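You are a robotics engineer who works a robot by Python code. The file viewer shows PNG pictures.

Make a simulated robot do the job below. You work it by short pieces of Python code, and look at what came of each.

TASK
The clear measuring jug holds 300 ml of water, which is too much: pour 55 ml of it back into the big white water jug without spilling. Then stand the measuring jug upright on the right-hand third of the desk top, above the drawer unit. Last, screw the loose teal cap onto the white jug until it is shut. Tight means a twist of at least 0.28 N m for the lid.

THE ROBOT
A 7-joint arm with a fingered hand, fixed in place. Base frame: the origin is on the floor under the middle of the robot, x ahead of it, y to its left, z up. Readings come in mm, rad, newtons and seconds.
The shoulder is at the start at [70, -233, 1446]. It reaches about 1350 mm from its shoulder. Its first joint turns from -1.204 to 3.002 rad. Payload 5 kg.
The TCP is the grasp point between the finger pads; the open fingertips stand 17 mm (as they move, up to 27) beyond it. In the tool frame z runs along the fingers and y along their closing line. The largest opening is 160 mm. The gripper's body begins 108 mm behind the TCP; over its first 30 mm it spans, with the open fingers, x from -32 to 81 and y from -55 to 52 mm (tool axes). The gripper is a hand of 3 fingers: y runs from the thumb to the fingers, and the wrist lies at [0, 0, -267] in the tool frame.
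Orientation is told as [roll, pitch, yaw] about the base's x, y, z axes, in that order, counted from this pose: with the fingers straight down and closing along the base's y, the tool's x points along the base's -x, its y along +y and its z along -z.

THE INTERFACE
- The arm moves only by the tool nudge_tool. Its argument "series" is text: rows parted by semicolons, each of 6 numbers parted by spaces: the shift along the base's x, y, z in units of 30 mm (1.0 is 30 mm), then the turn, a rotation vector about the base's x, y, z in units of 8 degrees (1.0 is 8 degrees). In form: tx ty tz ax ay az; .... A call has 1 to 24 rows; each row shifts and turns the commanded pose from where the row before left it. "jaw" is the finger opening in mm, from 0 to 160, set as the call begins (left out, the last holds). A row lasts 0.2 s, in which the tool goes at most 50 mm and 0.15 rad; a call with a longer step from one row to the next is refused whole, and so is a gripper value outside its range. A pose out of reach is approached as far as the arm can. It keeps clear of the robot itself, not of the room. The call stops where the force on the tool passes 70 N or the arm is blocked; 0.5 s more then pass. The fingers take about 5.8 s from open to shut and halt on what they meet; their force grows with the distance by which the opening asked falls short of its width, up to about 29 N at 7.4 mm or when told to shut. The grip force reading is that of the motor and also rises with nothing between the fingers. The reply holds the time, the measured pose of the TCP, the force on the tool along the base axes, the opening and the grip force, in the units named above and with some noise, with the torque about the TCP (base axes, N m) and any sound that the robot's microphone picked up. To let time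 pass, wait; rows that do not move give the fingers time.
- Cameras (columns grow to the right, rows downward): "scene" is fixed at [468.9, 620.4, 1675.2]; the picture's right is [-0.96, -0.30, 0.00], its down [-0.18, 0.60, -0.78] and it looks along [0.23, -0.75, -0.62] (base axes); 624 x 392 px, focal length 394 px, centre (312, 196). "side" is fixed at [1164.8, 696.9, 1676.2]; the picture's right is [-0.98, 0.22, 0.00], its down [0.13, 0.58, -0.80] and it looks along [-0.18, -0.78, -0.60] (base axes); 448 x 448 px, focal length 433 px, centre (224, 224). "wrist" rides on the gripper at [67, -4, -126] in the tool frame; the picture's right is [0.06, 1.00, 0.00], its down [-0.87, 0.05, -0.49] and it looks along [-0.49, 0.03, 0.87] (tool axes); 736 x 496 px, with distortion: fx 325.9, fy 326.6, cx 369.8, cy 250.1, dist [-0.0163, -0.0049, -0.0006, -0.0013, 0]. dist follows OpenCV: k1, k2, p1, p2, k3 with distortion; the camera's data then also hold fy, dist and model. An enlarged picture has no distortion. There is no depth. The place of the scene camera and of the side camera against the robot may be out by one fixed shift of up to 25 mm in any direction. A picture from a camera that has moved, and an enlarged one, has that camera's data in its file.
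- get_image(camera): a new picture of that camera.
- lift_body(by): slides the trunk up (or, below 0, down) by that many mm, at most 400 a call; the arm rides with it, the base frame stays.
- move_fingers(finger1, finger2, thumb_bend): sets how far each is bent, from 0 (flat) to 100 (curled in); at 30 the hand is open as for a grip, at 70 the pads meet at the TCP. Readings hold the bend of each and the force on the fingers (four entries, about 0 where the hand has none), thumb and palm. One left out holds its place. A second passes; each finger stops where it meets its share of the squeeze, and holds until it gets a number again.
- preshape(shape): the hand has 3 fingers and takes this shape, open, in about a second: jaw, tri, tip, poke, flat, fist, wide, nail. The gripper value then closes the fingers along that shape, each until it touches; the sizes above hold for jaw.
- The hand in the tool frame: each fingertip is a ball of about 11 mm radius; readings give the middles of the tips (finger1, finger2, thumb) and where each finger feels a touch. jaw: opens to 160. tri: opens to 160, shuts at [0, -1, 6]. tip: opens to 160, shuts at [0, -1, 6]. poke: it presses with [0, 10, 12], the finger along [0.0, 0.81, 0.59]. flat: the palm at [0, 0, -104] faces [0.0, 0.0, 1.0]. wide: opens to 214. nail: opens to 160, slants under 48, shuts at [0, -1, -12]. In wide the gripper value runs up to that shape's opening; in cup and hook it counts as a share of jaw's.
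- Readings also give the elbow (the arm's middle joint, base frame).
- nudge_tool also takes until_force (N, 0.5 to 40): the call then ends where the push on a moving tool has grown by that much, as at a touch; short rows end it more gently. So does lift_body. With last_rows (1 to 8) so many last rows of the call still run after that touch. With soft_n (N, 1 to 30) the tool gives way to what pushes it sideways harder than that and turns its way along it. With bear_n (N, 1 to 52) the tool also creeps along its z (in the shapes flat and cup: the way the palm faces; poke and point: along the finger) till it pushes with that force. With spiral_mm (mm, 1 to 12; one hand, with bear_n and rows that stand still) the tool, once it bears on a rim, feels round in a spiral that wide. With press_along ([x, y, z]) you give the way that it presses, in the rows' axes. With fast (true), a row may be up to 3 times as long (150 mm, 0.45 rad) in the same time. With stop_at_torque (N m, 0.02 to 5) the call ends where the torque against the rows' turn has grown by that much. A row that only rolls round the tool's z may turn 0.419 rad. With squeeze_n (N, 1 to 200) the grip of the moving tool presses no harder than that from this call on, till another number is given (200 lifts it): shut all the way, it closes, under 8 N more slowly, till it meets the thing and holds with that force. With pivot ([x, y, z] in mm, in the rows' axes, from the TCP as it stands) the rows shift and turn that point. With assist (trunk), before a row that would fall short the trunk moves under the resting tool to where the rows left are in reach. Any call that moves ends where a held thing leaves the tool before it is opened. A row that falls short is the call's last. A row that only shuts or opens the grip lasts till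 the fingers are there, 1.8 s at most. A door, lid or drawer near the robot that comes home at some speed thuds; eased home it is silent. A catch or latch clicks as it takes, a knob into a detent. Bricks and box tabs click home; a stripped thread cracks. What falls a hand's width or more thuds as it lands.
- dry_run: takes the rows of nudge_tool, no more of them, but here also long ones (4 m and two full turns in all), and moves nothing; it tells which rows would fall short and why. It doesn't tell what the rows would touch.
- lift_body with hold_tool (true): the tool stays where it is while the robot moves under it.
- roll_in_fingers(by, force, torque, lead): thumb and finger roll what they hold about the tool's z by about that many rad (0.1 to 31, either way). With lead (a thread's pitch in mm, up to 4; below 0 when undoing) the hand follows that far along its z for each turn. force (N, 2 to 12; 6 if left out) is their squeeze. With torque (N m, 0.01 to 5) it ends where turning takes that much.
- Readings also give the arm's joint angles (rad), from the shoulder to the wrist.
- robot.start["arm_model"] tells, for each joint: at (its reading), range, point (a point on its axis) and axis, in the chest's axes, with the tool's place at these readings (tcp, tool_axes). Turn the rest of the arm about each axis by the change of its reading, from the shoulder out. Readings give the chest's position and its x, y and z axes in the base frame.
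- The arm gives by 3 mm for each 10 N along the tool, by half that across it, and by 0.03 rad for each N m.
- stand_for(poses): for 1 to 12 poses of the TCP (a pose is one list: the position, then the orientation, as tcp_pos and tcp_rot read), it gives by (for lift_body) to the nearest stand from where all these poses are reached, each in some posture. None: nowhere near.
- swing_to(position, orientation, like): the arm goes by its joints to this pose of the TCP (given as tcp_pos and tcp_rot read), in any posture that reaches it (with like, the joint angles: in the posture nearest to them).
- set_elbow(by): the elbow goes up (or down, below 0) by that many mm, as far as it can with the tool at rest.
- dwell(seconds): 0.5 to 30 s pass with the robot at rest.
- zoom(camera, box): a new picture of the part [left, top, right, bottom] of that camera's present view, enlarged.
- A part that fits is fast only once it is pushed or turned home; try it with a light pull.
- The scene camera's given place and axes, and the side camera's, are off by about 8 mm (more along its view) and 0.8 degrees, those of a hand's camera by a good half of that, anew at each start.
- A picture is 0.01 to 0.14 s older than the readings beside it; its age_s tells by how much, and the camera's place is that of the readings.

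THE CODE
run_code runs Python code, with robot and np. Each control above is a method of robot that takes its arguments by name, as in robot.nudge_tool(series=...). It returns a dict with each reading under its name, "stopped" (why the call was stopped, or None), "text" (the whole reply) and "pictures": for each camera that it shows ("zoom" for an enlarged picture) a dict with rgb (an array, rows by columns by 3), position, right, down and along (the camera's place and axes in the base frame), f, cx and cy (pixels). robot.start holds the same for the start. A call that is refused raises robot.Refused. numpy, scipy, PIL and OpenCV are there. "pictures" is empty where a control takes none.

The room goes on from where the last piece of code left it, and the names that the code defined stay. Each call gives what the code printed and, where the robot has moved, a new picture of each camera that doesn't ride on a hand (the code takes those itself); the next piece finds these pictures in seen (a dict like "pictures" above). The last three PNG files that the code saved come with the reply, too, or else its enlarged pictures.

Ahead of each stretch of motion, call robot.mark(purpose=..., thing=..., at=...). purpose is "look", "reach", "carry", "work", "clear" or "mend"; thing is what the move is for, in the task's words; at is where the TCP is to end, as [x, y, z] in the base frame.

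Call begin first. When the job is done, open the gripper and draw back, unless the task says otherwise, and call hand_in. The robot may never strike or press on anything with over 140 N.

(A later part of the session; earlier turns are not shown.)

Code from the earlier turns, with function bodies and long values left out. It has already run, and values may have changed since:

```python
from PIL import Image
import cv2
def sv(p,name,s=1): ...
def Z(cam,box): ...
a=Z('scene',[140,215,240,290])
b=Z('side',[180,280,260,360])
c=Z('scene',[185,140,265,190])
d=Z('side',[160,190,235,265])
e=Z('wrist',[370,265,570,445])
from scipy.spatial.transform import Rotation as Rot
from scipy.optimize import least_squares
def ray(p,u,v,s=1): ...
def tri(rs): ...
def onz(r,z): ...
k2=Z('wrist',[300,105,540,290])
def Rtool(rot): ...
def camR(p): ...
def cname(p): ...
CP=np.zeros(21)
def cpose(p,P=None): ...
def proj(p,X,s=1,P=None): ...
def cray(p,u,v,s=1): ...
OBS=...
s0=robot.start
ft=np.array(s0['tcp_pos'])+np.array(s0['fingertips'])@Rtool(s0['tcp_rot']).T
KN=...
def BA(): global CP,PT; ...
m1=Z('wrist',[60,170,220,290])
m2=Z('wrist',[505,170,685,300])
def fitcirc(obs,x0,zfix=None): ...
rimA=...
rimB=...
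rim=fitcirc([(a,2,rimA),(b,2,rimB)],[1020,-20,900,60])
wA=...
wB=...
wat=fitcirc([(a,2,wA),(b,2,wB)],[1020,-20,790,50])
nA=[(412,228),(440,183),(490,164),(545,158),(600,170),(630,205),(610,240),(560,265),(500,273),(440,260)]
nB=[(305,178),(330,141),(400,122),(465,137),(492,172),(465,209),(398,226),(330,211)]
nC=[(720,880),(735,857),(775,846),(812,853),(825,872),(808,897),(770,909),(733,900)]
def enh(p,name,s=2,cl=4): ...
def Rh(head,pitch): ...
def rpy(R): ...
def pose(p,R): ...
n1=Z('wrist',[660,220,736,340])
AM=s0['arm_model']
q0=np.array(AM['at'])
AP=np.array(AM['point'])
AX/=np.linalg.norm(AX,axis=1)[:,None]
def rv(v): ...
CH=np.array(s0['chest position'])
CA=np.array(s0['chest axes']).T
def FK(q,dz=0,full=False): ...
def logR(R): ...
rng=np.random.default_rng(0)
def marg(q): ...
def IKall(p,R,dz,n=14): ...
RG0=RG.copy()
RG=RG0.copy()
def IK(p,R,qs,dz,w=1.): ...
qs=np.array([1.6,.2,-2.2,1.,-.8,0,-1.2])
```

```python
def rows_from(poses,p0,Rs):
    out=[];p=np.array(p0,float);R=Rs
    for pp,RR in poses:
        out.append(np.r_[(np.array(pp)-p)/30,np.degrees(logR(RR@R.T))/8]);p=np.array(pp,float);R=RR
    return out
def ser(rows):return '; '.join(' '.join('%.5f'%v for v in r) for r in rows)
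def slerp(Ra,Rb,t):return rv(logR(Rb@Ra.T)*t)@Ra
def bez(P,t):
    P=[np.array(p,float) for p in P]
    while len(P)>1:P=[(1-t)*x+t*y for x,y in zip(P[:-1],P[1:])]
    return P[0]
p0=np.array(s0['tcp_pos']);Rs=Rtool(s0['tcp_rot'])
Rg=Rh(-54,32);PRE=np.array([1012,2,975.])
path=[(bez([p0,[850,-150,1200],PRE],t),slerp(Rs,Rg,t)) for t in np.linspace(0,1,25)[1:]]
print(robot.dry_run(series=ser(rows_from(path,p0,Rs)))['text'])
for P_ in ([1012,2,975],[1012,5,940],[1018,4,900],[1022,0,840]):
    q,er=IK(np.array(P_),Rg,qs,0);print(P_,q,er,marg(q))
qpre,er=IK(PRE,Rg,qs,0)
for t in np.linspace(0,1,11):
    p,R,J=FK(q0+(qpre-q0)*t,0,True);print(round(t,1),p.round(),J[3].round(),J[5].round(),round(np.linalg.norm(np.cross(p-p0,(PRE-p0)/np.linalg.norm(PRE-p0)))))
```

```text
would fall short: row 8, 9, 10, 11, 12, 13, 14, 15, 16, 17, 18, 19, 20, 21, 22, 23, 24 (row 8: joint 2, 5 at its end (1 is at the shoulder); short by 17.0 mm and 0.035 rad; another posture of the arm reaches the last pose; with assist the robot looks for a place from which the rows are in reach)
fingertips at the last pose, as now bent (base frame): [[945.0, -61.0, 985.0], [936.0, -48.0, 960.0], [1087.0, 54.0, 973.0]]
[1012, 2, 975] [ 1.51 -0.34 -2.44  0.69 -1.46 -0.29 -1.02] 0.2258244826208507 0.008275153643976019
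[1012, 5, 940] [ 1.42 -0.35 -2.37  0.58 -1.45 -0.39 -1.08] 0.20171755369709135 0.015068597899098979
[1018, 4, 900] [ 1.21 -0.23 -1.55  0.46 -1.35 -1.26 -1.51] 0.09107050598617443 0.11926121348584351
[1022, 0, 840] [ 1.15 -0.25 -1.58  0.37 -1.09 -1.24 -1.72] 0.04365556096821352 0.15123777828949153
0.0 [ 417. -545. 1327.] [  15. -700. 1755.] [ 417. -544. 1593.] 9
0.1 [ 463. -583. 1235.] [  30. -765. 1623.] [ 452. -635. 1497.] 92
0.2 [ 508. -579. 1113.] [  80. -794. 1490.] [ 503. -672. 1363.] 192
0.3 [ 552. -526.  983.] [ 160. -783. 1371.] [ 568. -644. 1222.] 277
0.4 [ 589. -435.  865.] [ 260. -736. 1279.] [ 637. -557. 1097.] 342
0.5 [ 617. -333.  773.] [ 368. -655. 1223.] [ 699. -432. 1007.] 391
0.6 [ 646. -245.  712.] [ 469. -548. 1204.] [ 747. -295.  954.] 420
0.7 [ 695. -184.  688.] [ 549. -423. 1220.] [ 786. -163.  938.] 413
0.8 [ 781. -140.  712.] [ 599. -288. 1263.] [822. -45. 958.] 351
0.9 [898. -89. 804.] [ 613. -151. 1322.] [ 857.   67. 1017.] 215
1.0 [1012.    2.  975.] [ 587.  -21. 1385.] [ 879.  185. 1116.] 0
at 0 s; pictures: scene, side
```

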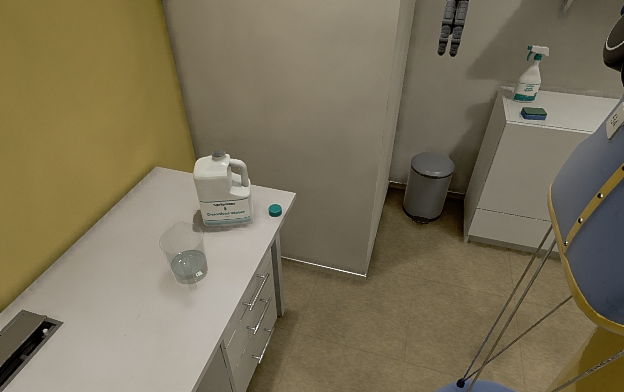

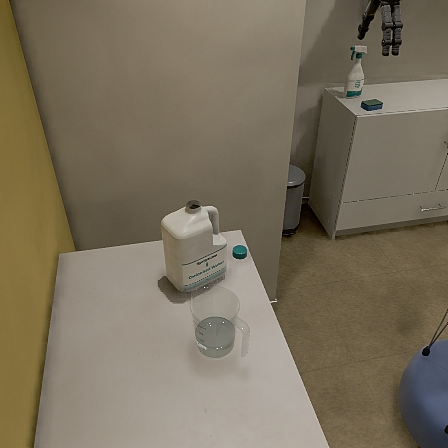

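```python
def swingdev(qe):
    pe=FK(qe)[0];u=(pe-p0)/np.linalg.norm(pe-p0)
    Ps=np.array([FK(q0+(qe-q0)*t)[0] for t in np.linspace(0,1,15)])
    return np.linalg.norm(np.cross(Ps-p0,u),axis=1).max(),min(pe[2],p0[2])-Ps[:,2].min()
out=[]
for P_ in ([800,-50,1000],[850,0,950],[750,-150,1000],[700,-200,950],[750,-100,900],[650,-300,1050]):
  for hd,pt in ((-54,32),(-54,50),(-30,32),(-54,75),(0,30),(0,60)):
    for qi in (qs,np.array([.6,.6,-1.,1.6,-1,-.5,-1.])):
      q,er=IK(np.array(P_),Rh(hd,pt),qi,0)
      if er<1:out.append((swingdev(q),P_,hd,pt,q,marg(q)))
for o in sorted(out,key=lambda o:o[0][0])[:40]:print(np.round(o[0]),*o[1:5],round(o[5],2))
```

```text
[93. 26.] [650, -300, 1050] -54 75 [ 2.01  0.7  -2.3   2.17 -1.21 -0.15 -0.83] 0.25
[93. 26.] [650, -300, 1050] -54 75 [ 2.01  0.7  -2.3   2.17 -1.21 -0.15 -0.83] 0.25
[96. 14.] [700, -200, 950] -54 75 [ 1.8   0.48 -2.25  1.96 -1.16 -0.2  -0.77] 0.31
[96. 14.] [700, -200, 950] -54 75 [ 1.8   0.48 -2.25  1.96 -1.16 -0.2  -0.77] 0.31
[104.  10.] [650, -300, 1050] 0 60 [ 1.82  1.04 -2.09  2.35 -1.08 -0.62 -1.95] 0.16
[104.  10.] [650, -300, 1050] 0 60 [ 1.82  1.04 -2.09  2.35 -1.08 -0.62 -1.95] 0.16
[106.  25.] [750, -150, 1000] -54 75 [ 1.88  0.37 -2.24  1.86 -1.15 -0.06 -0.77] 0.32
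[106.  25.] [750, -150, 1000] -54 75 [ 1.88  0.37 -2.24  1.86 -1.15 -0.06 -0.77] 0.32
[111.  14.] [750, -100, 900] -54 75 [ 1.71  0.28 -2.22  1.74 -1.13 -0.15 -0.76] 0.33
[111.  14.] [750, -100, 900] -54 75 [ 1.71  0.28 -2.22  1.74 -1.13 -0.15 -0.76] 0.33
[117.   4.] [700, -200, 950] 0 60 [ 1.61  0.77 -2.06  2.16 -1.01 -0.74 -1.87] 0.35
[117.   4.] [700, -200, 950] 0 60 [ 1.61  0.77 -2.06  2.16 -1.01 -0.74 -1.87] 0.35
[120.  33.] [800, -50, 1000] -54 75 [ 1.86  0.18 -2.23  1.67 -1.14  0.05 -0.76] 0.33
[120.  33.] [800, -50, 1000] -54 75 [ 1.86  0.18 -2.23  1.67 -1.14  0.05 -0.76] 0.33
[122.   6.] [750, -150, 1000] 0 30 [ 1.58  0.72 -2.28  2.21 -0.04 -1.35 -2.59] 0.1
[122.   6.] [750, -150, 1000] 0 30 [ 1.58  0.72 -2.28  2.21 -0.04 -1.35 -2.59] 0.1
[122.  13.] [750, -150, 1000] 0 60 [ 1.74  0.63 -2.1   2.09 -1.03 -0.6  -1.76] 0.42
[122.  13.] [750, -150, 1000] 0 60 [ 1.74  0.63 -2.1   2.09 -1.03 -0.6  -1.76] 0.42
[135.   5.] [750, -100, 900] 0 60 [ 1.54  0.53 -2.06  1.97 -1.   -0.72 -1.8 ] 0.47
[135.   5.] [750, -100, 900] 0 60 [ 1.54  0.53 -2.06  1.97 -1.   -0.72 -1.8 ] 0.47
[135.  19.] [800, -50, 1000] 0 60 [ 1.76  0.4  -2.11  1.93 -1.03 -0.52 -1.68] 0.44
[135.  19.] [800, -50, 1000] 0 60 [ 1.76  0.4  -2.11  1.93 -1.03 -0.52 -1.68] 0.44
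[141.  41.] [850, 0, 950] -54 75 [ 1.75  0.08 -2.22  1.44 -1.14  0.06 -0.85] 0.33
[141.  41.] [850, 0, 950] -54 75 [ 1.75  0.08 -2.22  1.44 -1.14  0.06 -0.85] 0.33
[154.  44.] [750, -100, 900] 0 30 [ 1.61  0.34 -2.48  2.04 -0.6  -1.38 -1.71] 0.07
[154.  44.] [750, -100, 900] 0 30 [ 1.61  0.34 -2.48  2.04 -0.6  -1.38 -1.71] 0.07
[154.  21.] [850, 0, 950] 0 60 [ 1.65  0.31 -2.07  1.73 -1.   -0.52 -1.77] 0.47
[154.  21.] [850, 0, 950] 0 60 [ 1.65  0.31 -2.07  1.73 -1.   -0.52 -1.77] 0.47
[181.  81.] [650, -300, 1050] -54 50 [ 2.01  0.31 -2.48  2.25 -1.37 -0.38 -0.34] 0.08
[181.  81.] [650, -300, 1050] -54 50 [ 2.01  0.31 -2.48  2.25 -1.37 -0.38 -0.34] 0.08
[183.  62.] [700, -200, 950] -54 50 [ 1.82  0.12 -2.45  1.98 -1.34 -0.35 -0.34] 0.11
[183.  62.] [700, -200, 950] -54 50 [ 1.82  0.12 -2.45  1.98 -1.34 -0.35 -0.34] 0.11
[187.  61.] [750, -100, 900] -54 50 [ 1.73 -0.04 -2.43  1.72 -1.33 -0.27 -0.41] 0.14
[187.  61.] [750, -100, 900] -54 50 [ 1.73 -0.04 -2.43  1.72 -1.33 -0.27 -0.41] 0.14
[189.  75.] [750, -150, 1000] -54 50 [ 1.91  0.05 -2.43  1.89 -1.32 -0.22 -0.42] 0.14
[189.  75.] [750, -150, 1000] -54 50 [ 1.91  0.05 -2.43  1.89 -1.32 -0.22 -0.42] 0.14
[193.  85.] [800, -50, 1000] -54 50 [ 1.88 -0.11 -2.4   1.66 -1.31 -0.09 -0.5 ] 0.16
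[193.  85.] [800, -50, 1000] -54 50 [ 1.88 -0.11 -2.4   1.66 -1.31 -0.09 -0.5 ] 0.16
[194.  70.] [800, -50, 1000] 0 30 [ 1.68  0.3  -2.26  2.03 -1.09 -1.22 -1.38] 0.23
[194.  70.] [800, -50, 1000] 0 30 [ 1.68  0.3  -2.26  2.03 -1.09 -1.22 -1.38] 0.23
at 0 s; pictures: none, as the robot has not moved
```

```python
S1=np.array([800,-50,1020.]);R1=Rh(-35,68)
q1,er=IK(S1,R1,qs,0);print(q1,er,swingdev(q1))
robot.mark(purpose='reach',thing='clear measuring jug',at=[1022,0,838])
r=robot.swing_to(position=S1.tolist(),orientation=rpy(R1).tolist(),like=q1.tolist())
print(r['text'])
cp,cR=S1.copy(),R1.copy()
w1=robot.get_image(camera='wrist')['pictures']['wrist'];sv(w1,'w.png')
```

```text
[ 1.89  0.19 -2.23  1.78 -1.14 -0.13 -0.99] 0.002432945711788945 (np.float64(124.88216323728362), np.float64(36.707321243605975))
t: 10.0
tcp_pos: [800.8, -51.1, 1019.4]
tcp_rot: [-0.003, 0.383, 2.529]
ft_force: [-0.7, 0.0, 0.3]
torque: [-0.01, -0.01, 0.02]
grip_width: 160.3
grip_force: 0.1
shape: jaw
bend: [30.0, 30.0, 30.0]
finger forces: [0.0, 0.0, 0.0, 0.0, 0.0, 0.1]
fingertips: [[14.6, 90.2, 6.3], [-14.8, 89.9, 5.7], [0.1, -91.9, 5.4]]
joint angles: [1.878, 0.202, -2.197, 1.789, -1.173, -0.147, -0.986]
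elbow: [609.1, -318.8, 1595.1]
trunk travel left (down, up): [-836.0, 104.0]
chest position: [7.6, -3.4, 1445.7]
chest axes: [[1.0, 0.0, -0.005], [0.0, 1.0, 0.0022], [0.005, -0.0022, 1.0]]
at 10 s; pictures: scene, side, w.png
```

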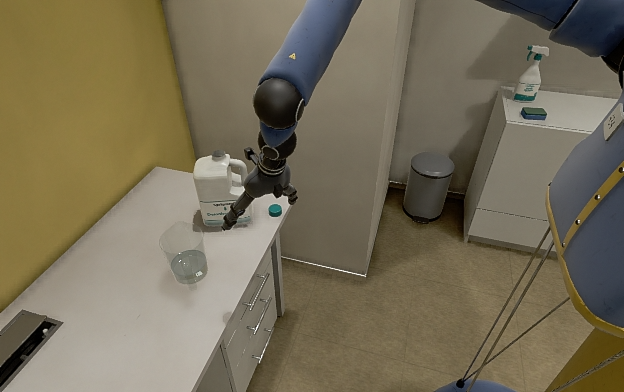

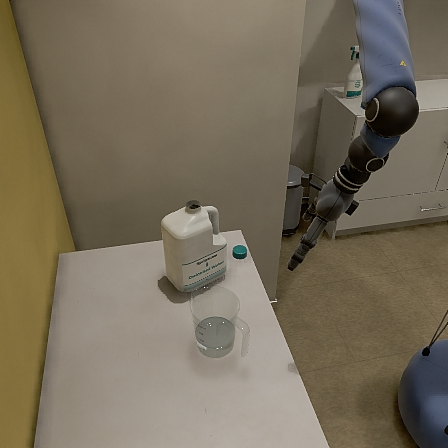

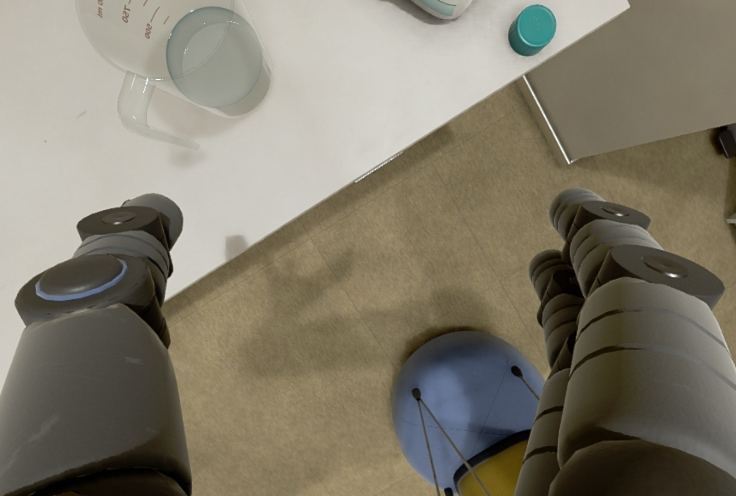

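```python
r1=r
def tips(r):return np.array(r['tcp_pos'])+np.array(r['fingertips'])@Rtool(r['tcp_rot']).T
def mark(p,Xs,name,s=2,e=False,rad=2):
    im=enh(p,None,s,2.5) if e else cv2.resize(p['rgb'],None,fx=s,fy=s,interpolation=cv2.INTER_CUBIC)
    im=np.ascontiguousarray(im)
    for u,v in proj(p,np.array(Xs).reshape(-1,3),s):
        if abs(u)<5000 and abs(v)<5000:cv2.circle(im,(int(round(u)),int(round(v))),rad,(255,0,0),-1)
    if name:Image.fromarray(im).save(name)
    return im
def circ(c,r,n=36,R=np.eye(3)):
    t=np.linspace(0,2*np.pi,n,endpoint=False);return np.array(c)+np.c_[r*np.cos(t),r*np.sin(t),0*t]@R.T
o1=Z('wrist',[60,0,290,160]);o2=Z('wrist',[480,0,660,170]);o3=Z('side',[275,165,385,275]);o4=Z('scene',[205,140,320,240])
mark(o1,np.r_[circ(wat[0][:3],wat[0][3]),circ(rim[0][:3],rim[0][3]),[[972.6,65.3,781.8]]],'a.png')
mark(o2,[PT['cap'],PT['corner'],PT['skirt']],'b.png')
A_=mark(o3,tips(r),None);B_=mark(o4,tips(r),None)
Image.fromarray(np.hstack([A_,np.pad(B_,((0,112),(0,0),(0,0)))[:,200:1100]])).save('w.png')
print(proj(o2,np.array([PT['cap'],PT['corner'],PT['skirt']]),2),proj(o3,tips(r),2),proj(o4,tips(r),2))
```

```text
[[ 560.41  160.95]
 [1114.19   32.95]
 [ 724.11  952.04]] [[263.61 429.72]
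 [346.21 477.53]
 [148.78 814.31]] [[805.58 416.77]
 [853.52 481.84]
 [348.31 677.37]]
at 10 s; pictures: a.png, b.png, w.png
```

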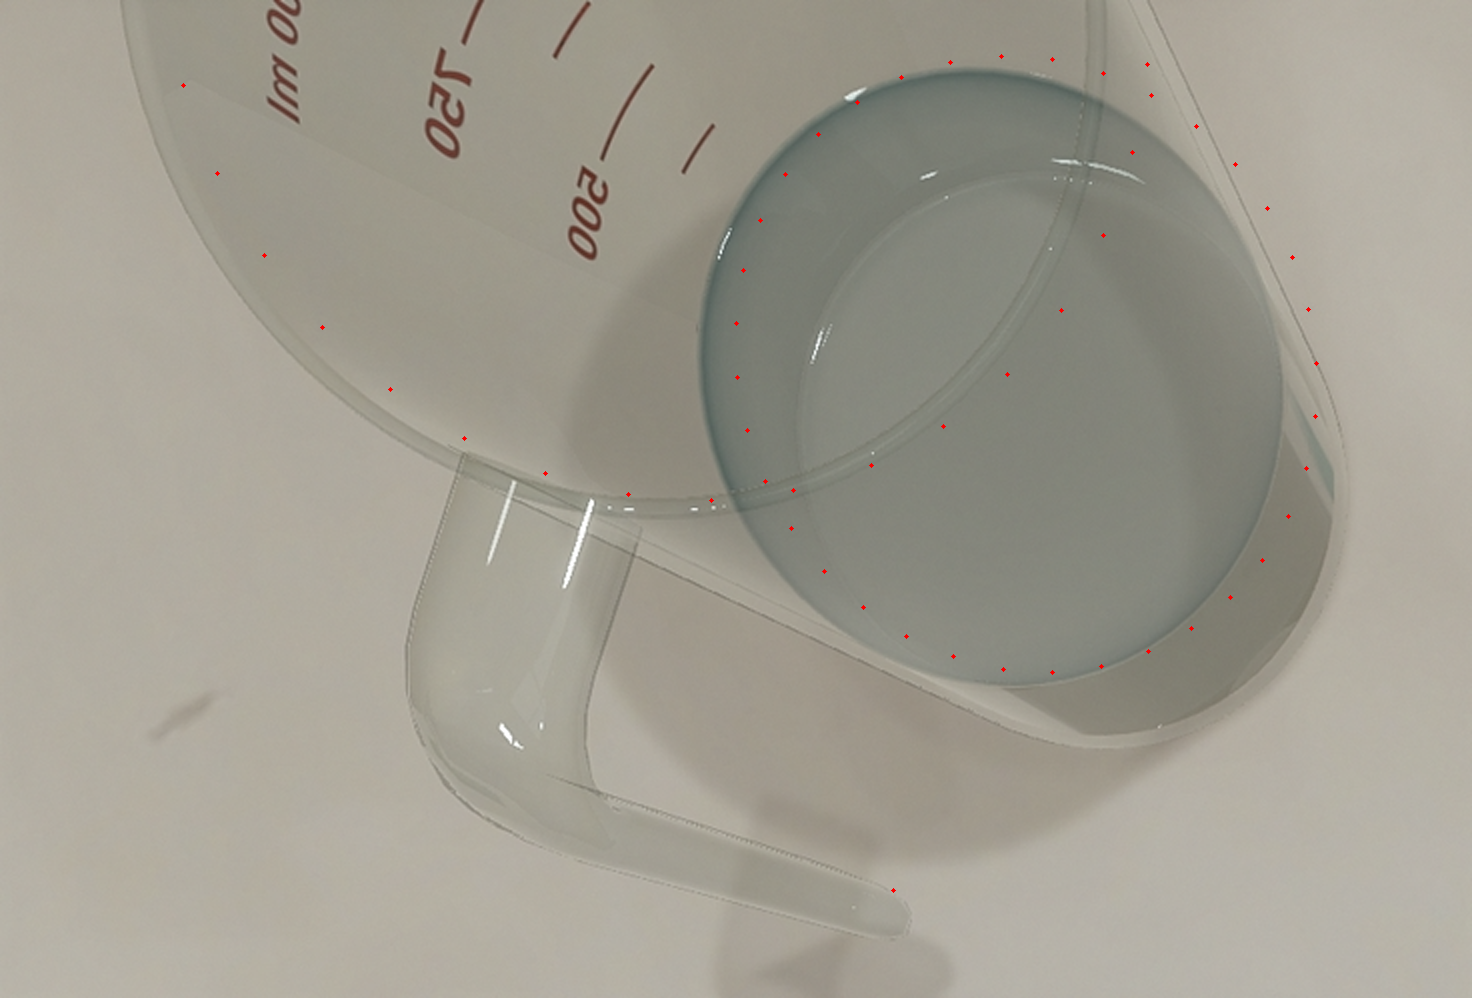

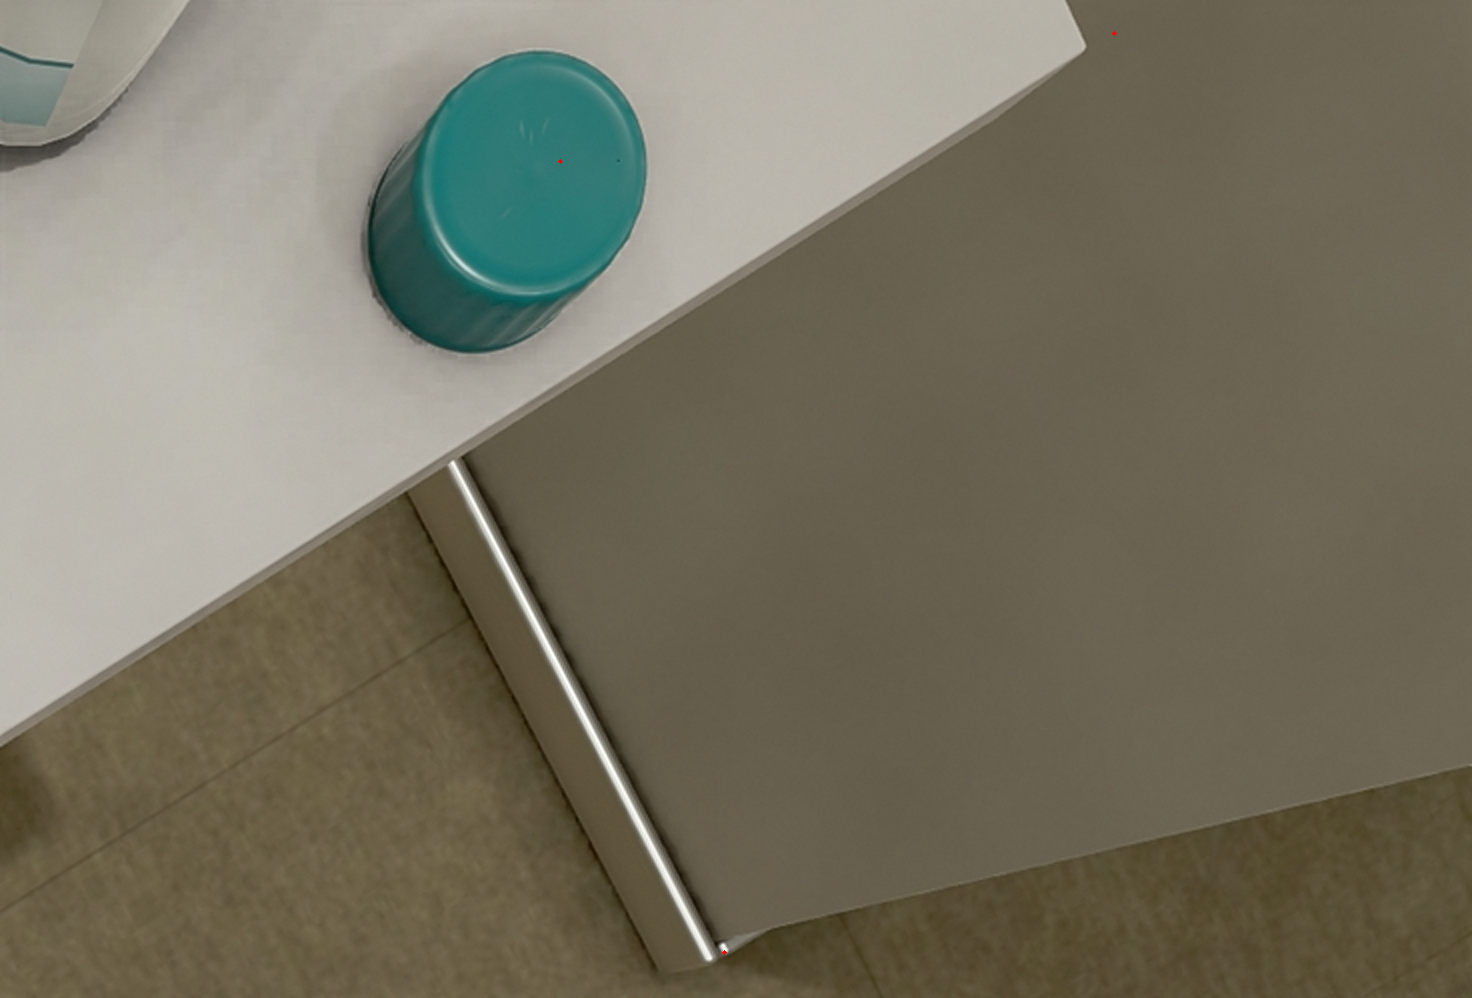

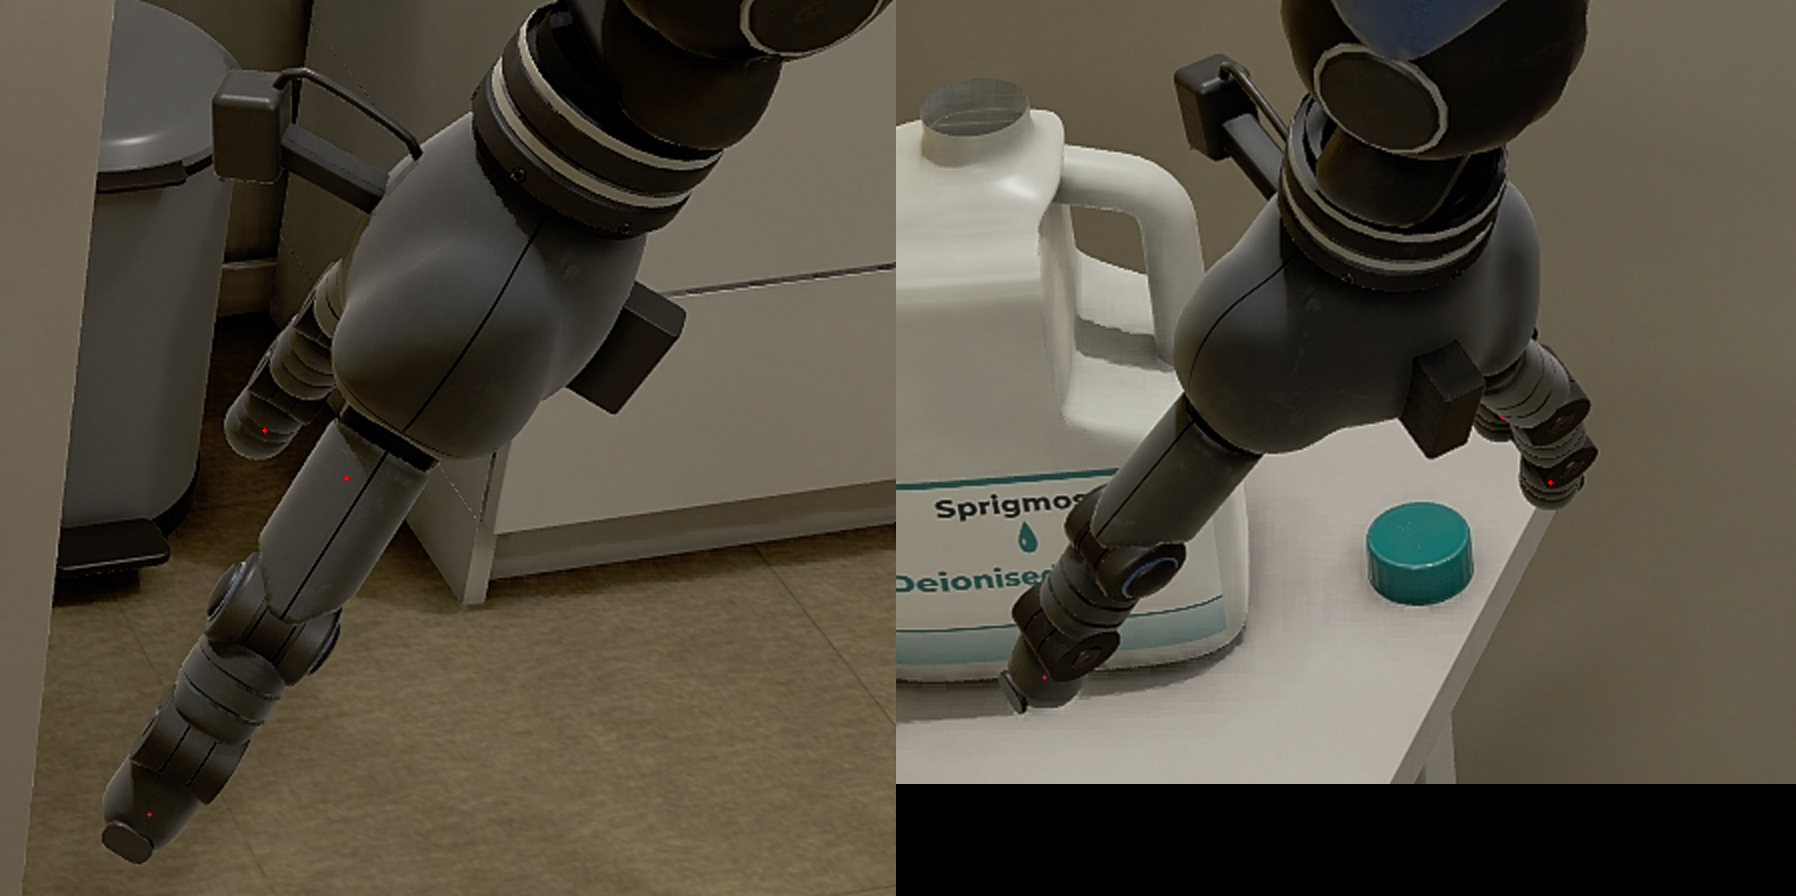

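```python
OBS['cap'].append((o2,532,174,2));OBS['corner'].append((o2,1086,46,2));OBS['skirt'].append((o2,714,961,2))
t1=tips(r1)
KN+=[(t1[0],(o3,260,424,2),1.2),(t1[2],(o3,146,812,2),1.2),(t1[1],(o4,1551-696,480,2),1.2),(t1[2],(o4,1044-696,674,2),1.2)]
SPH=[(ft[2],m1,1,[(425,97),(470,108),(510,135),(535,160),(554,205),(553,240),(400,100)]),(ft[0],m2,1,[(183,150),(195,115),(220,90),(260,72),(295,69),(185,185)]),(ft[1],m2,1,[(106,365),(118,335),(140,317),(175,305),(200,303),(106,390)])]
CIR={'water':([1028,-9,792,50.6],[(a,2,wA),(b,2,wB),(o1,2,[(699,360),(730,220),(830,108),(970,67),(1100,100),(1220,200),(1283,390),(1250,535),(1150,645),(1010,686),(880,648),(760,540)])]),
'rim':([1028,-9,894,60],[(a,2,rimA),(b,2,rimB),(o1,2,[(120,0),(160,170),(260,335),(400,455),(540,508),(660,519),(800,494),(950,415),(1050,290),(1100,150),(1107,30)])]),
'neckc':([1033,-273,1005,21],[(c,2,nA),(d,2,nB),(e,2,nC)])}
def crays(p,uv,s,P):
    o,R=cpose(p,P);uv=np.array(uv,float)/s
    D=np.c_[(uv[:,0]-p['cx'])/p['f'],(uv[:,1]-p['cy'])/p.get('fy',p['f']),np.ones(len(uv))]@R.T
    return o,D/np.linalg.norm(D,axis=1)[:,None]
def BA(show=('corner','cap','neck','back')):
    global CP,PT,CC
    names=list(OBS);cn=list(CIR)
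    X0=[PT[n] if n in PT else tri([cray(*o) for o in OBS[n]])[0] for n in names];nX=3*len(names)
    def res(x,verbose=False):
        P=x[:21];X=dict(zip(names,x[21:21+nX].reshape(-1,3)));C=dict(zip(cn,x[21+nX:-1].reshape(-1,4)));r=[]
        for n in names:
            for p,u,v,s in OBS[n]:
                dist=np.linalg.norm(X[n]-p['position'])
                er=(proj(p,X[n],s,P)-[u,v])/s/p['f']*dist
                r+=list(er/(0.3+dist*0.0003+(dist*0.0012 if p['_i']==2 else 0)))
                if verbose and np.abs(er).max()>1.5:print(n,p['_i'],er)
        for Xk,(p,u,v,s),sg in KN:
            dist=np.linalg.norm(Xk-p['position'])
            er=(proj(p,Xk,s,P)-[u,v])/s/p['f']*dist;r+=list(er/sg)
            if verbose and np.abs(er).max()>1:print('kn',p['_i'],er)
        for Xk,p,s,L in SPH:
            o,D=crays(p,L,s,P);er=np.linalg.norm(np.cross(D,Xk-o),axis=1)-x[-1];r+=list(er/1.2)
            if verbose:print('sph',er)
        r.append((x[-1]-11)/.5)
        for n in cn:
            for p,s,L in CIR[n][1]:
                o,D=crays(p,L,s,P);Y=o+D*((C[n][2]-o[2])/D[:,2])[:,None]
                er=np.linalg.norm(Y[:,:2]-C[n][:2],axis=1)-C[n][3];r+=list(er/1.3)
                if verbose:print(n,p['_i'],round(er.mean(),2),round(er.std(),2))
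        r+=[X[n][2]/1 for n in 'ABC']
        r+=[(X['corner'][2]-X['back'][2])/.5,(X['cb'][2]-X['cs'][2])/1]
        r+=[(X[a_][2]-X[b_][2]) for a_,b_ in(('h1','h2'),('h3','h4'),('h5','h6'))]
        r+=list(X['h1'][:2]-X['h5'][:2])+list(X['h2'][:2]-X['h6'][:2])
        r+=[(np.linalg.norm(X['A']-X['B'])-np.linalg.norm(X['A']-X['C']))/2]
        for i,k in enumerate((1,1,.55)):
            r+=list(P[6*i:6*i+3]/(0.009*k))+list(P[6*i+3:6*i+6]/(np.array([4.5,4.5,8])*k))
        r+=list(P[18:21]/12)
        return np.array(r)
    so=least_squares(res,np.r_[CP,np.ravel(X0),np.ravel([CIR[n][0] for n in cn]),11],x_scale='jac')
    CP=so.x[:21];PT=dict(zip(names,so.x[21:21+nX].reshape(-1,3)));CC=dict(zip(cn,so.x[21+nX:-1].reshape(-1,4)))
    res(so.x,True)
    sd=np.sqrt(np.diag(np.linalg.inv(so.jac.T@so.jac)))
    print('cost',so.cost,'tip r',so.x[-1])
    for i in range(3):print(np.degrees(CP[6*i:6*i+3]),CP[6*i+3:6*i+6])
    print(CP[18:])
    for n,s_ in zip(names,sd[21:21+nX].reshape(-1,3)):
        if n in show:print(n,PT[n],s_)
    for n,s_ in zip(cn,sd[21+nX:-1].reshape(-1,4)):print(n,CC[n],s_)
BA()
print('handle end',tri([cray(a,660,770,2),cray(b,718,845,2),cray(o1,885,915,2)]))
print('handle roots',tri([cray(a,612,408,2),cray(b,622,405,2),cray(o1,640,528,2)]),tri([cray(a,526,425,2),cray(o1,465,452,2)]))
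print('handle knee',tri([cray(a,610,575,2),cray(b,742,605,2),cray(o1,560,820,2)]))
```

```text
skirt 2 [-2.54 -0.45]
h4 2 [-1.66 -0.42]
kn 1 [ 1.12 -0.42]
kn 1 [-1.24 -0.77]
kn 0 [-0.15 -1.14]
kn 0 [ 0.98 -1.17]
sph [1.07 0.79 0.21 0.22 0.2  0.24 0.85]
sph [-0.71  0.11  0.45  0.59  0.46 -1.32]
sph [-0.57 -0.17 -0.29 -0.5  -0.51 -0.85]
water 0 -0.02 0.59
water 1 0.14 0.63
water 2 -0.12 0.32
rim 0 -0.45 0.58
rim 1 0.15 0.83
rim 2 0.39 0.57
neckc 0 -0.0 0.29
neckc 1 -0.11 0.21
neckc 2 0.11 0.42
cost 25.459571218410936 tip r 11.052791894020265
[-0.63  0.31  0.11] [ 0.99  1.11 -8.9 ]
[-0.22 -0.3  -0.47] [-1.33  0.2   8.04]
[ 0.21  0.05 -0.09] [0.33 1.92 5.7 ]
[-6.57  2.2  -5.67]
corner [ 848.5  -455.42  749.53] [0.65 1.17 1.24]
cap [ 882.82 -328.99  770.97] [0.61 1.01 1.21]
neck [1032.82 -270.14 1005.14] [0.73 1.17 0.94]
back [1450.44 -453.44  749.55] [1.46 1.72 1.29]
water [1026.77   -4.45  793.26   50.5 ] [0.7  0.72 1.05 0.23]
rim [1026.49   -4.43  895.77   60.16] [0.68 0.74 0.91 0.27]
neckc [1032.9  -270.19 1005.29   21.03] [0.68 1.   0.77 0.26]
handle end (array([970.25,  68.63, 780.92]), [2.1, 0.8, 2.1])
handle roots (array([984.21,  33.06, 883.3 ]), [0.5, 1.5, 1.3]) (array([1000.9 ,   46.64,  885.24]), [0.0, 0.0])
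handle knee (array([968.01,  71.81, 864.97]), [1.8, 1.4, 0.9])
at 10 s; pictures: none, as the robot has not moved
```

```python
HD=-52.4;JC=np.array([1026.6,-4.4,750.])
def ss(t):return t*t*(3-2*t)
def ease(n):
    t=np.linspace(0,1,n+1)[1:];return ss(t)
def approach(PH):
    Rg=Rh(HD,PH);G=JC+[0,0,84]-13*Rg[:,2]
    path=[]
    for t in ease(20):
        p=bez([S1,[930,15,1010],[1000,38,1000],[1003,27,930],G],t)
        path.append((p,Rh(-35+(HD+35)*ss(min(1,t/.8)),68+(PH-68)*t)))
    return G,Rg,path
for PH in (30,35,40):
    G,Rg,path=approach(PH)
    ex=[(G+[-3,-20,50],Rh(HD,PH+8)),([995,-110,1000],Rh(HD,PH+35)),([985,-170,1080],Rh(HD,PH+60)),([980,-202,1081],Rh(HD,PH+77))]
    print(PH,robot.dry_run(series=ser(rows_from(path+ex,cp,cR)))['text'])
G,Rg,path=approach(35)
q=np.array(r1['joint angles'])
for p,R in path:
    q,er=IK(p,R,q,0)
    th=p+R@[0,-92,5];print(p.round(),q,round(er,1),'thumb r,z',round(np.linalg.norm(th[:2]-JC[:2])),round(th[2]))
```

```text
30 would fall short: row 18 (row 18: the arm would meet the robot's body; short by 10.0 mm and 0.017 rad; another posture of the arm reaches the last pose; with assist the robot looks for a place from which the rows are in reach)
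fingertips at the last pose, as now bent (base frame): [[916.0, -267.0, 1071.0], [899.0, -244.0, 1080.0], [1052.0, -144.0, 1076.0]]
35 every row is in reach
fingertips at the last pose, as now bent (base frame): [[916.0, -266.0, 1070.0], [899.0, -244.0, 1081.0], [1052.0, -144.0, 1076.0]]
40 every row is in reach
fingertips at the last pose, as now bent (base frame): [[915.0, -265.0, 1069.0], [899.0, -244.0, 1082.0], [1052.0, -144.0, 1077.0]]
[ 804.  -48. 1020.] [ 1.89  0.18 -2.23  1.77 -1.14 -0.13 -1.  ] 0.0 thumb r,z 171 1015
[ 814.  -43. 1019.] [ 1.89  0.17 -2.24  1.74 -1.14 -0.13 -1.  ] 0.0 thumb r,z 162 1014
[ 830.  -35. 1018.] [ 1.88  0.14 -2.24  1.69 -1.14 -0.13 -1.01] 0.0 thumb r,z 148 1013
[ 850.  -26. 1016.] [ 1.86  0.11 -2.24  1.63 -1.15 -0.13 -1.02] 0.0 thumb r,z 132 1011
[ 872.  -15. 1013.] [ 1.85  0.07 -2.25  1.56 -1.16 -0.13 -1.03] 0.0 thumb r,z 115 1008
[ 895.   -5. 1009.] [ 1.83  0.03 -2.26  1.48 -1.18 -0.12 -1.03] 0.0 thumb r,z 101 1005
[ 918.    4. 1004.] [ 1.8  -0.02 -2.27  1.39 -1.2  -0.12 -1.03] 0.0 thumb r,z 91 1000
[939.  12. 997.] [ 1.77 -0.07 -2.28  1.3  -1.22 -0.12 -1.02] 0.0 thumb r,z 86 993
[957.  18. 988.] [ 1.73 -0.12 -2.3   1.2  -1.25 -0.13 -1.02] 0.0 thumb r,z 86 984
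[972.  22. 976.] [ 1.69 -0.16 -2.32  1.09 -1.28 -0.13 -1.02] 0.0 thumb r,z 88 972
[984.  24. 963.] [ 1.64 -0.21 -2.33  0.98 -1.31 -0.15 -1.03] 0.0 thumb r,z 91 959
[994.  24. 947.] [ 1.58 -0.24 -2.33  0.87 -1.33 -0.18 -1.05] 0.1 thumb r,z 93 943
[1001.   22.  929.] [ 1.52 -0.27 -2.33  0.76 -1.36 -0.24 -1.08] 0.1 thumb r,z 94 926
[1006.   20.  911.] [ 1.45 -0.29 -2.3   0.66 -1.37 -0.31 -1.13] 0.1 thumb r,z 95 908
[1010.   16.  894.] [ 1.38 -0.29 -2.2   0.57 -1.38 -0.46 -1.2 ] 0.1 thumb r,z 94 890
[1014.   13.  877.] [ 1.19 -0.18 -1.48  0.53 -1.31 -1.22 -1.58] 0.1 thumb r,z 94 874
[1016.    9.  863.] [ 1.18 -0.2  -1.53  0.5  -1.25 -1.2  -1.6 ] 0.0 thumb r,z 93 860
[1018.    7.  851.] [ 1.17 -0.21 -1.56  0.47 -1.2  -1.2  -1.63] 0.0 thumb r,z 93 848
[1020.    5.  844.] [ 1.16 -0.21 -1.57  0.45 -1.17 -1.2  -1.66] 0.0 thumb r,z 92 841
[1020.    4.  841.] [ 1.16 -0.22 -1.58  0.44 -1.15 -1.2  -1.67] 0.0 thumb r,z 92 839
at 10 s; pictures: scene, side
```

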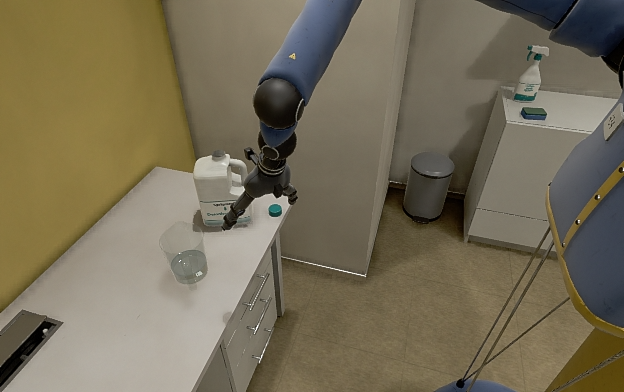

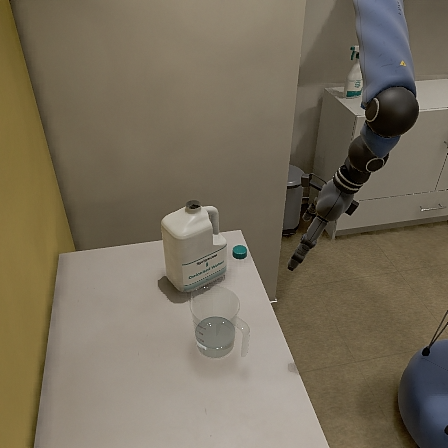

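```python
def go(path,show=True,**kw):
    global cp,cR,r
    r=robot.nudge_tool(series=ser(rows_from(path,cp,cR)),**kw)
    cp,cR=np.array(path[-1][0],float),path[-1][1]
    if show:print(r['text'])
    print('err',np.array(r['tcp_pos'])-cp,np.degrees(logR(Rtool(r['tcp_rot'])@cR.T)),'stopped',r['stopped'])
    return r
def dry(path):
    t=robot.dry_run(series=ser(rows_from(path,cp,cR)))['text'].split('\n')[0];print(t);return t.startswith('every')
PH=36;Rg=Rh(HD,PH);G=JC+[0,0,84]-13*Rg[:,2]
FW=np.array([np.cos(np.radians(HD)),np.sin(np.radians(HD)),0]);UP=np.array([0,0,1.])
PRE=JC-26*FW+[0,0,158]
path=[(bez([S1,[910,5,1012],[1000,28,990],PRE],t),Rh(-35+(HD+35)*ss(min(1,t/.9)),68+(43-68)*t)) for t in ease(14)]
if dry(path+[(G,Rg)]):
    go(path)
    w2=robot.get_image(camera='wrist')['pictures']['wrist'];r2=r
    mark(w2,np.r_[circ(CC['water'][:3],CC['water'][3]),circ(CC['rim'][:3],CC['rim'][3]),[PT['cap']]],'w.png')
```

```text
every row is in reach
t: 13.3
tcp_pos: [1010.9, 18.0, 906.8]
tcp_rot: [-0.001, 0.815, 2.224]
ft_force: [1.0, -0.5, -0.2]
torque: [0.01, -0.01, 0.0]
grip_width: 160.3
grip_force: 0.0
shape: jaw
bend: [30.0, 30.0, 30.0]
finger forces: [0.0, 0.0, 0.1, 0.0, 0.0, 0.0]
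fingertips: [[14.6, 90.2, 6.3], [-14.8, 89.9, 5.7], [0.1, -91.9, 5.4]]
joint angles: [1.454, -0.267, -2.248, 0.682, -1.379, -0.346, -1.133]
elbow: [597.3, -57.5, 1359.7]
joints allow a turn about the tool's z of: [6.283, -1.92]
trunk travel left (down, up): [-836.0, 104.0]
chest position: [8.5, -1.2, 1446.3]
chest axes: [[1.0, 0.0001, -0.0057], [-0.0001, 1.0, 0.0006], [0.0057, -0.0006, 1.0]]
err [ 0.16  1.8  -1.2 ] [ 0.26  0.15 -0.13] stopped None
at 13 s; pictures: scene, side, w.png
```

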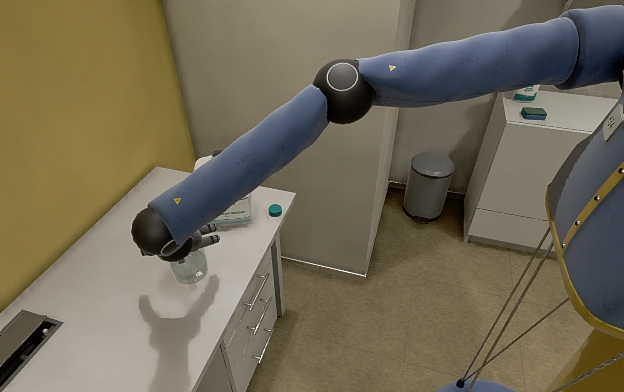

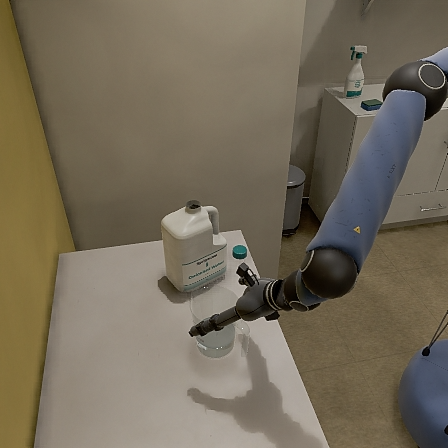

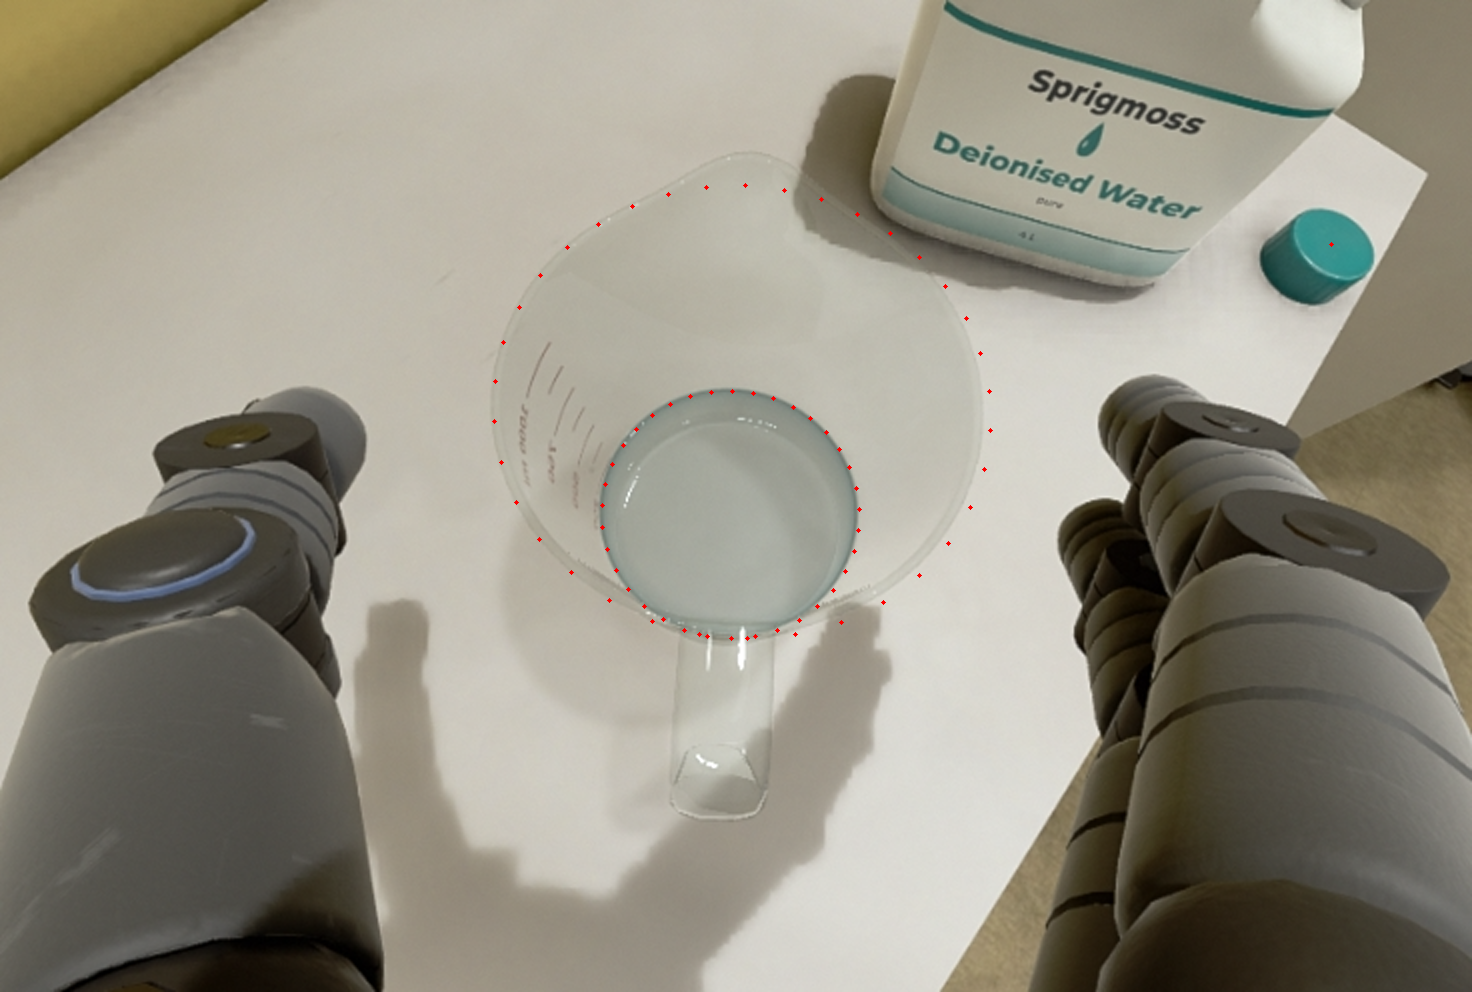

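```python
u1=Z('wrist',[220,60,520,420]);u2=Z('wrist',[480,30,730,180])
enh(u1,'a.png',2,3);sv(u2,'b.png',2)
print(proj(u2,np.array([PT['cap'],PT['corner'],PT['drop']]),2))
```

```text
[[1055.11  605.5 ]
 [1343.82  398.97]
 [ 360.69  340.16]]
at 13 s; pictures: a.png, b.png
```

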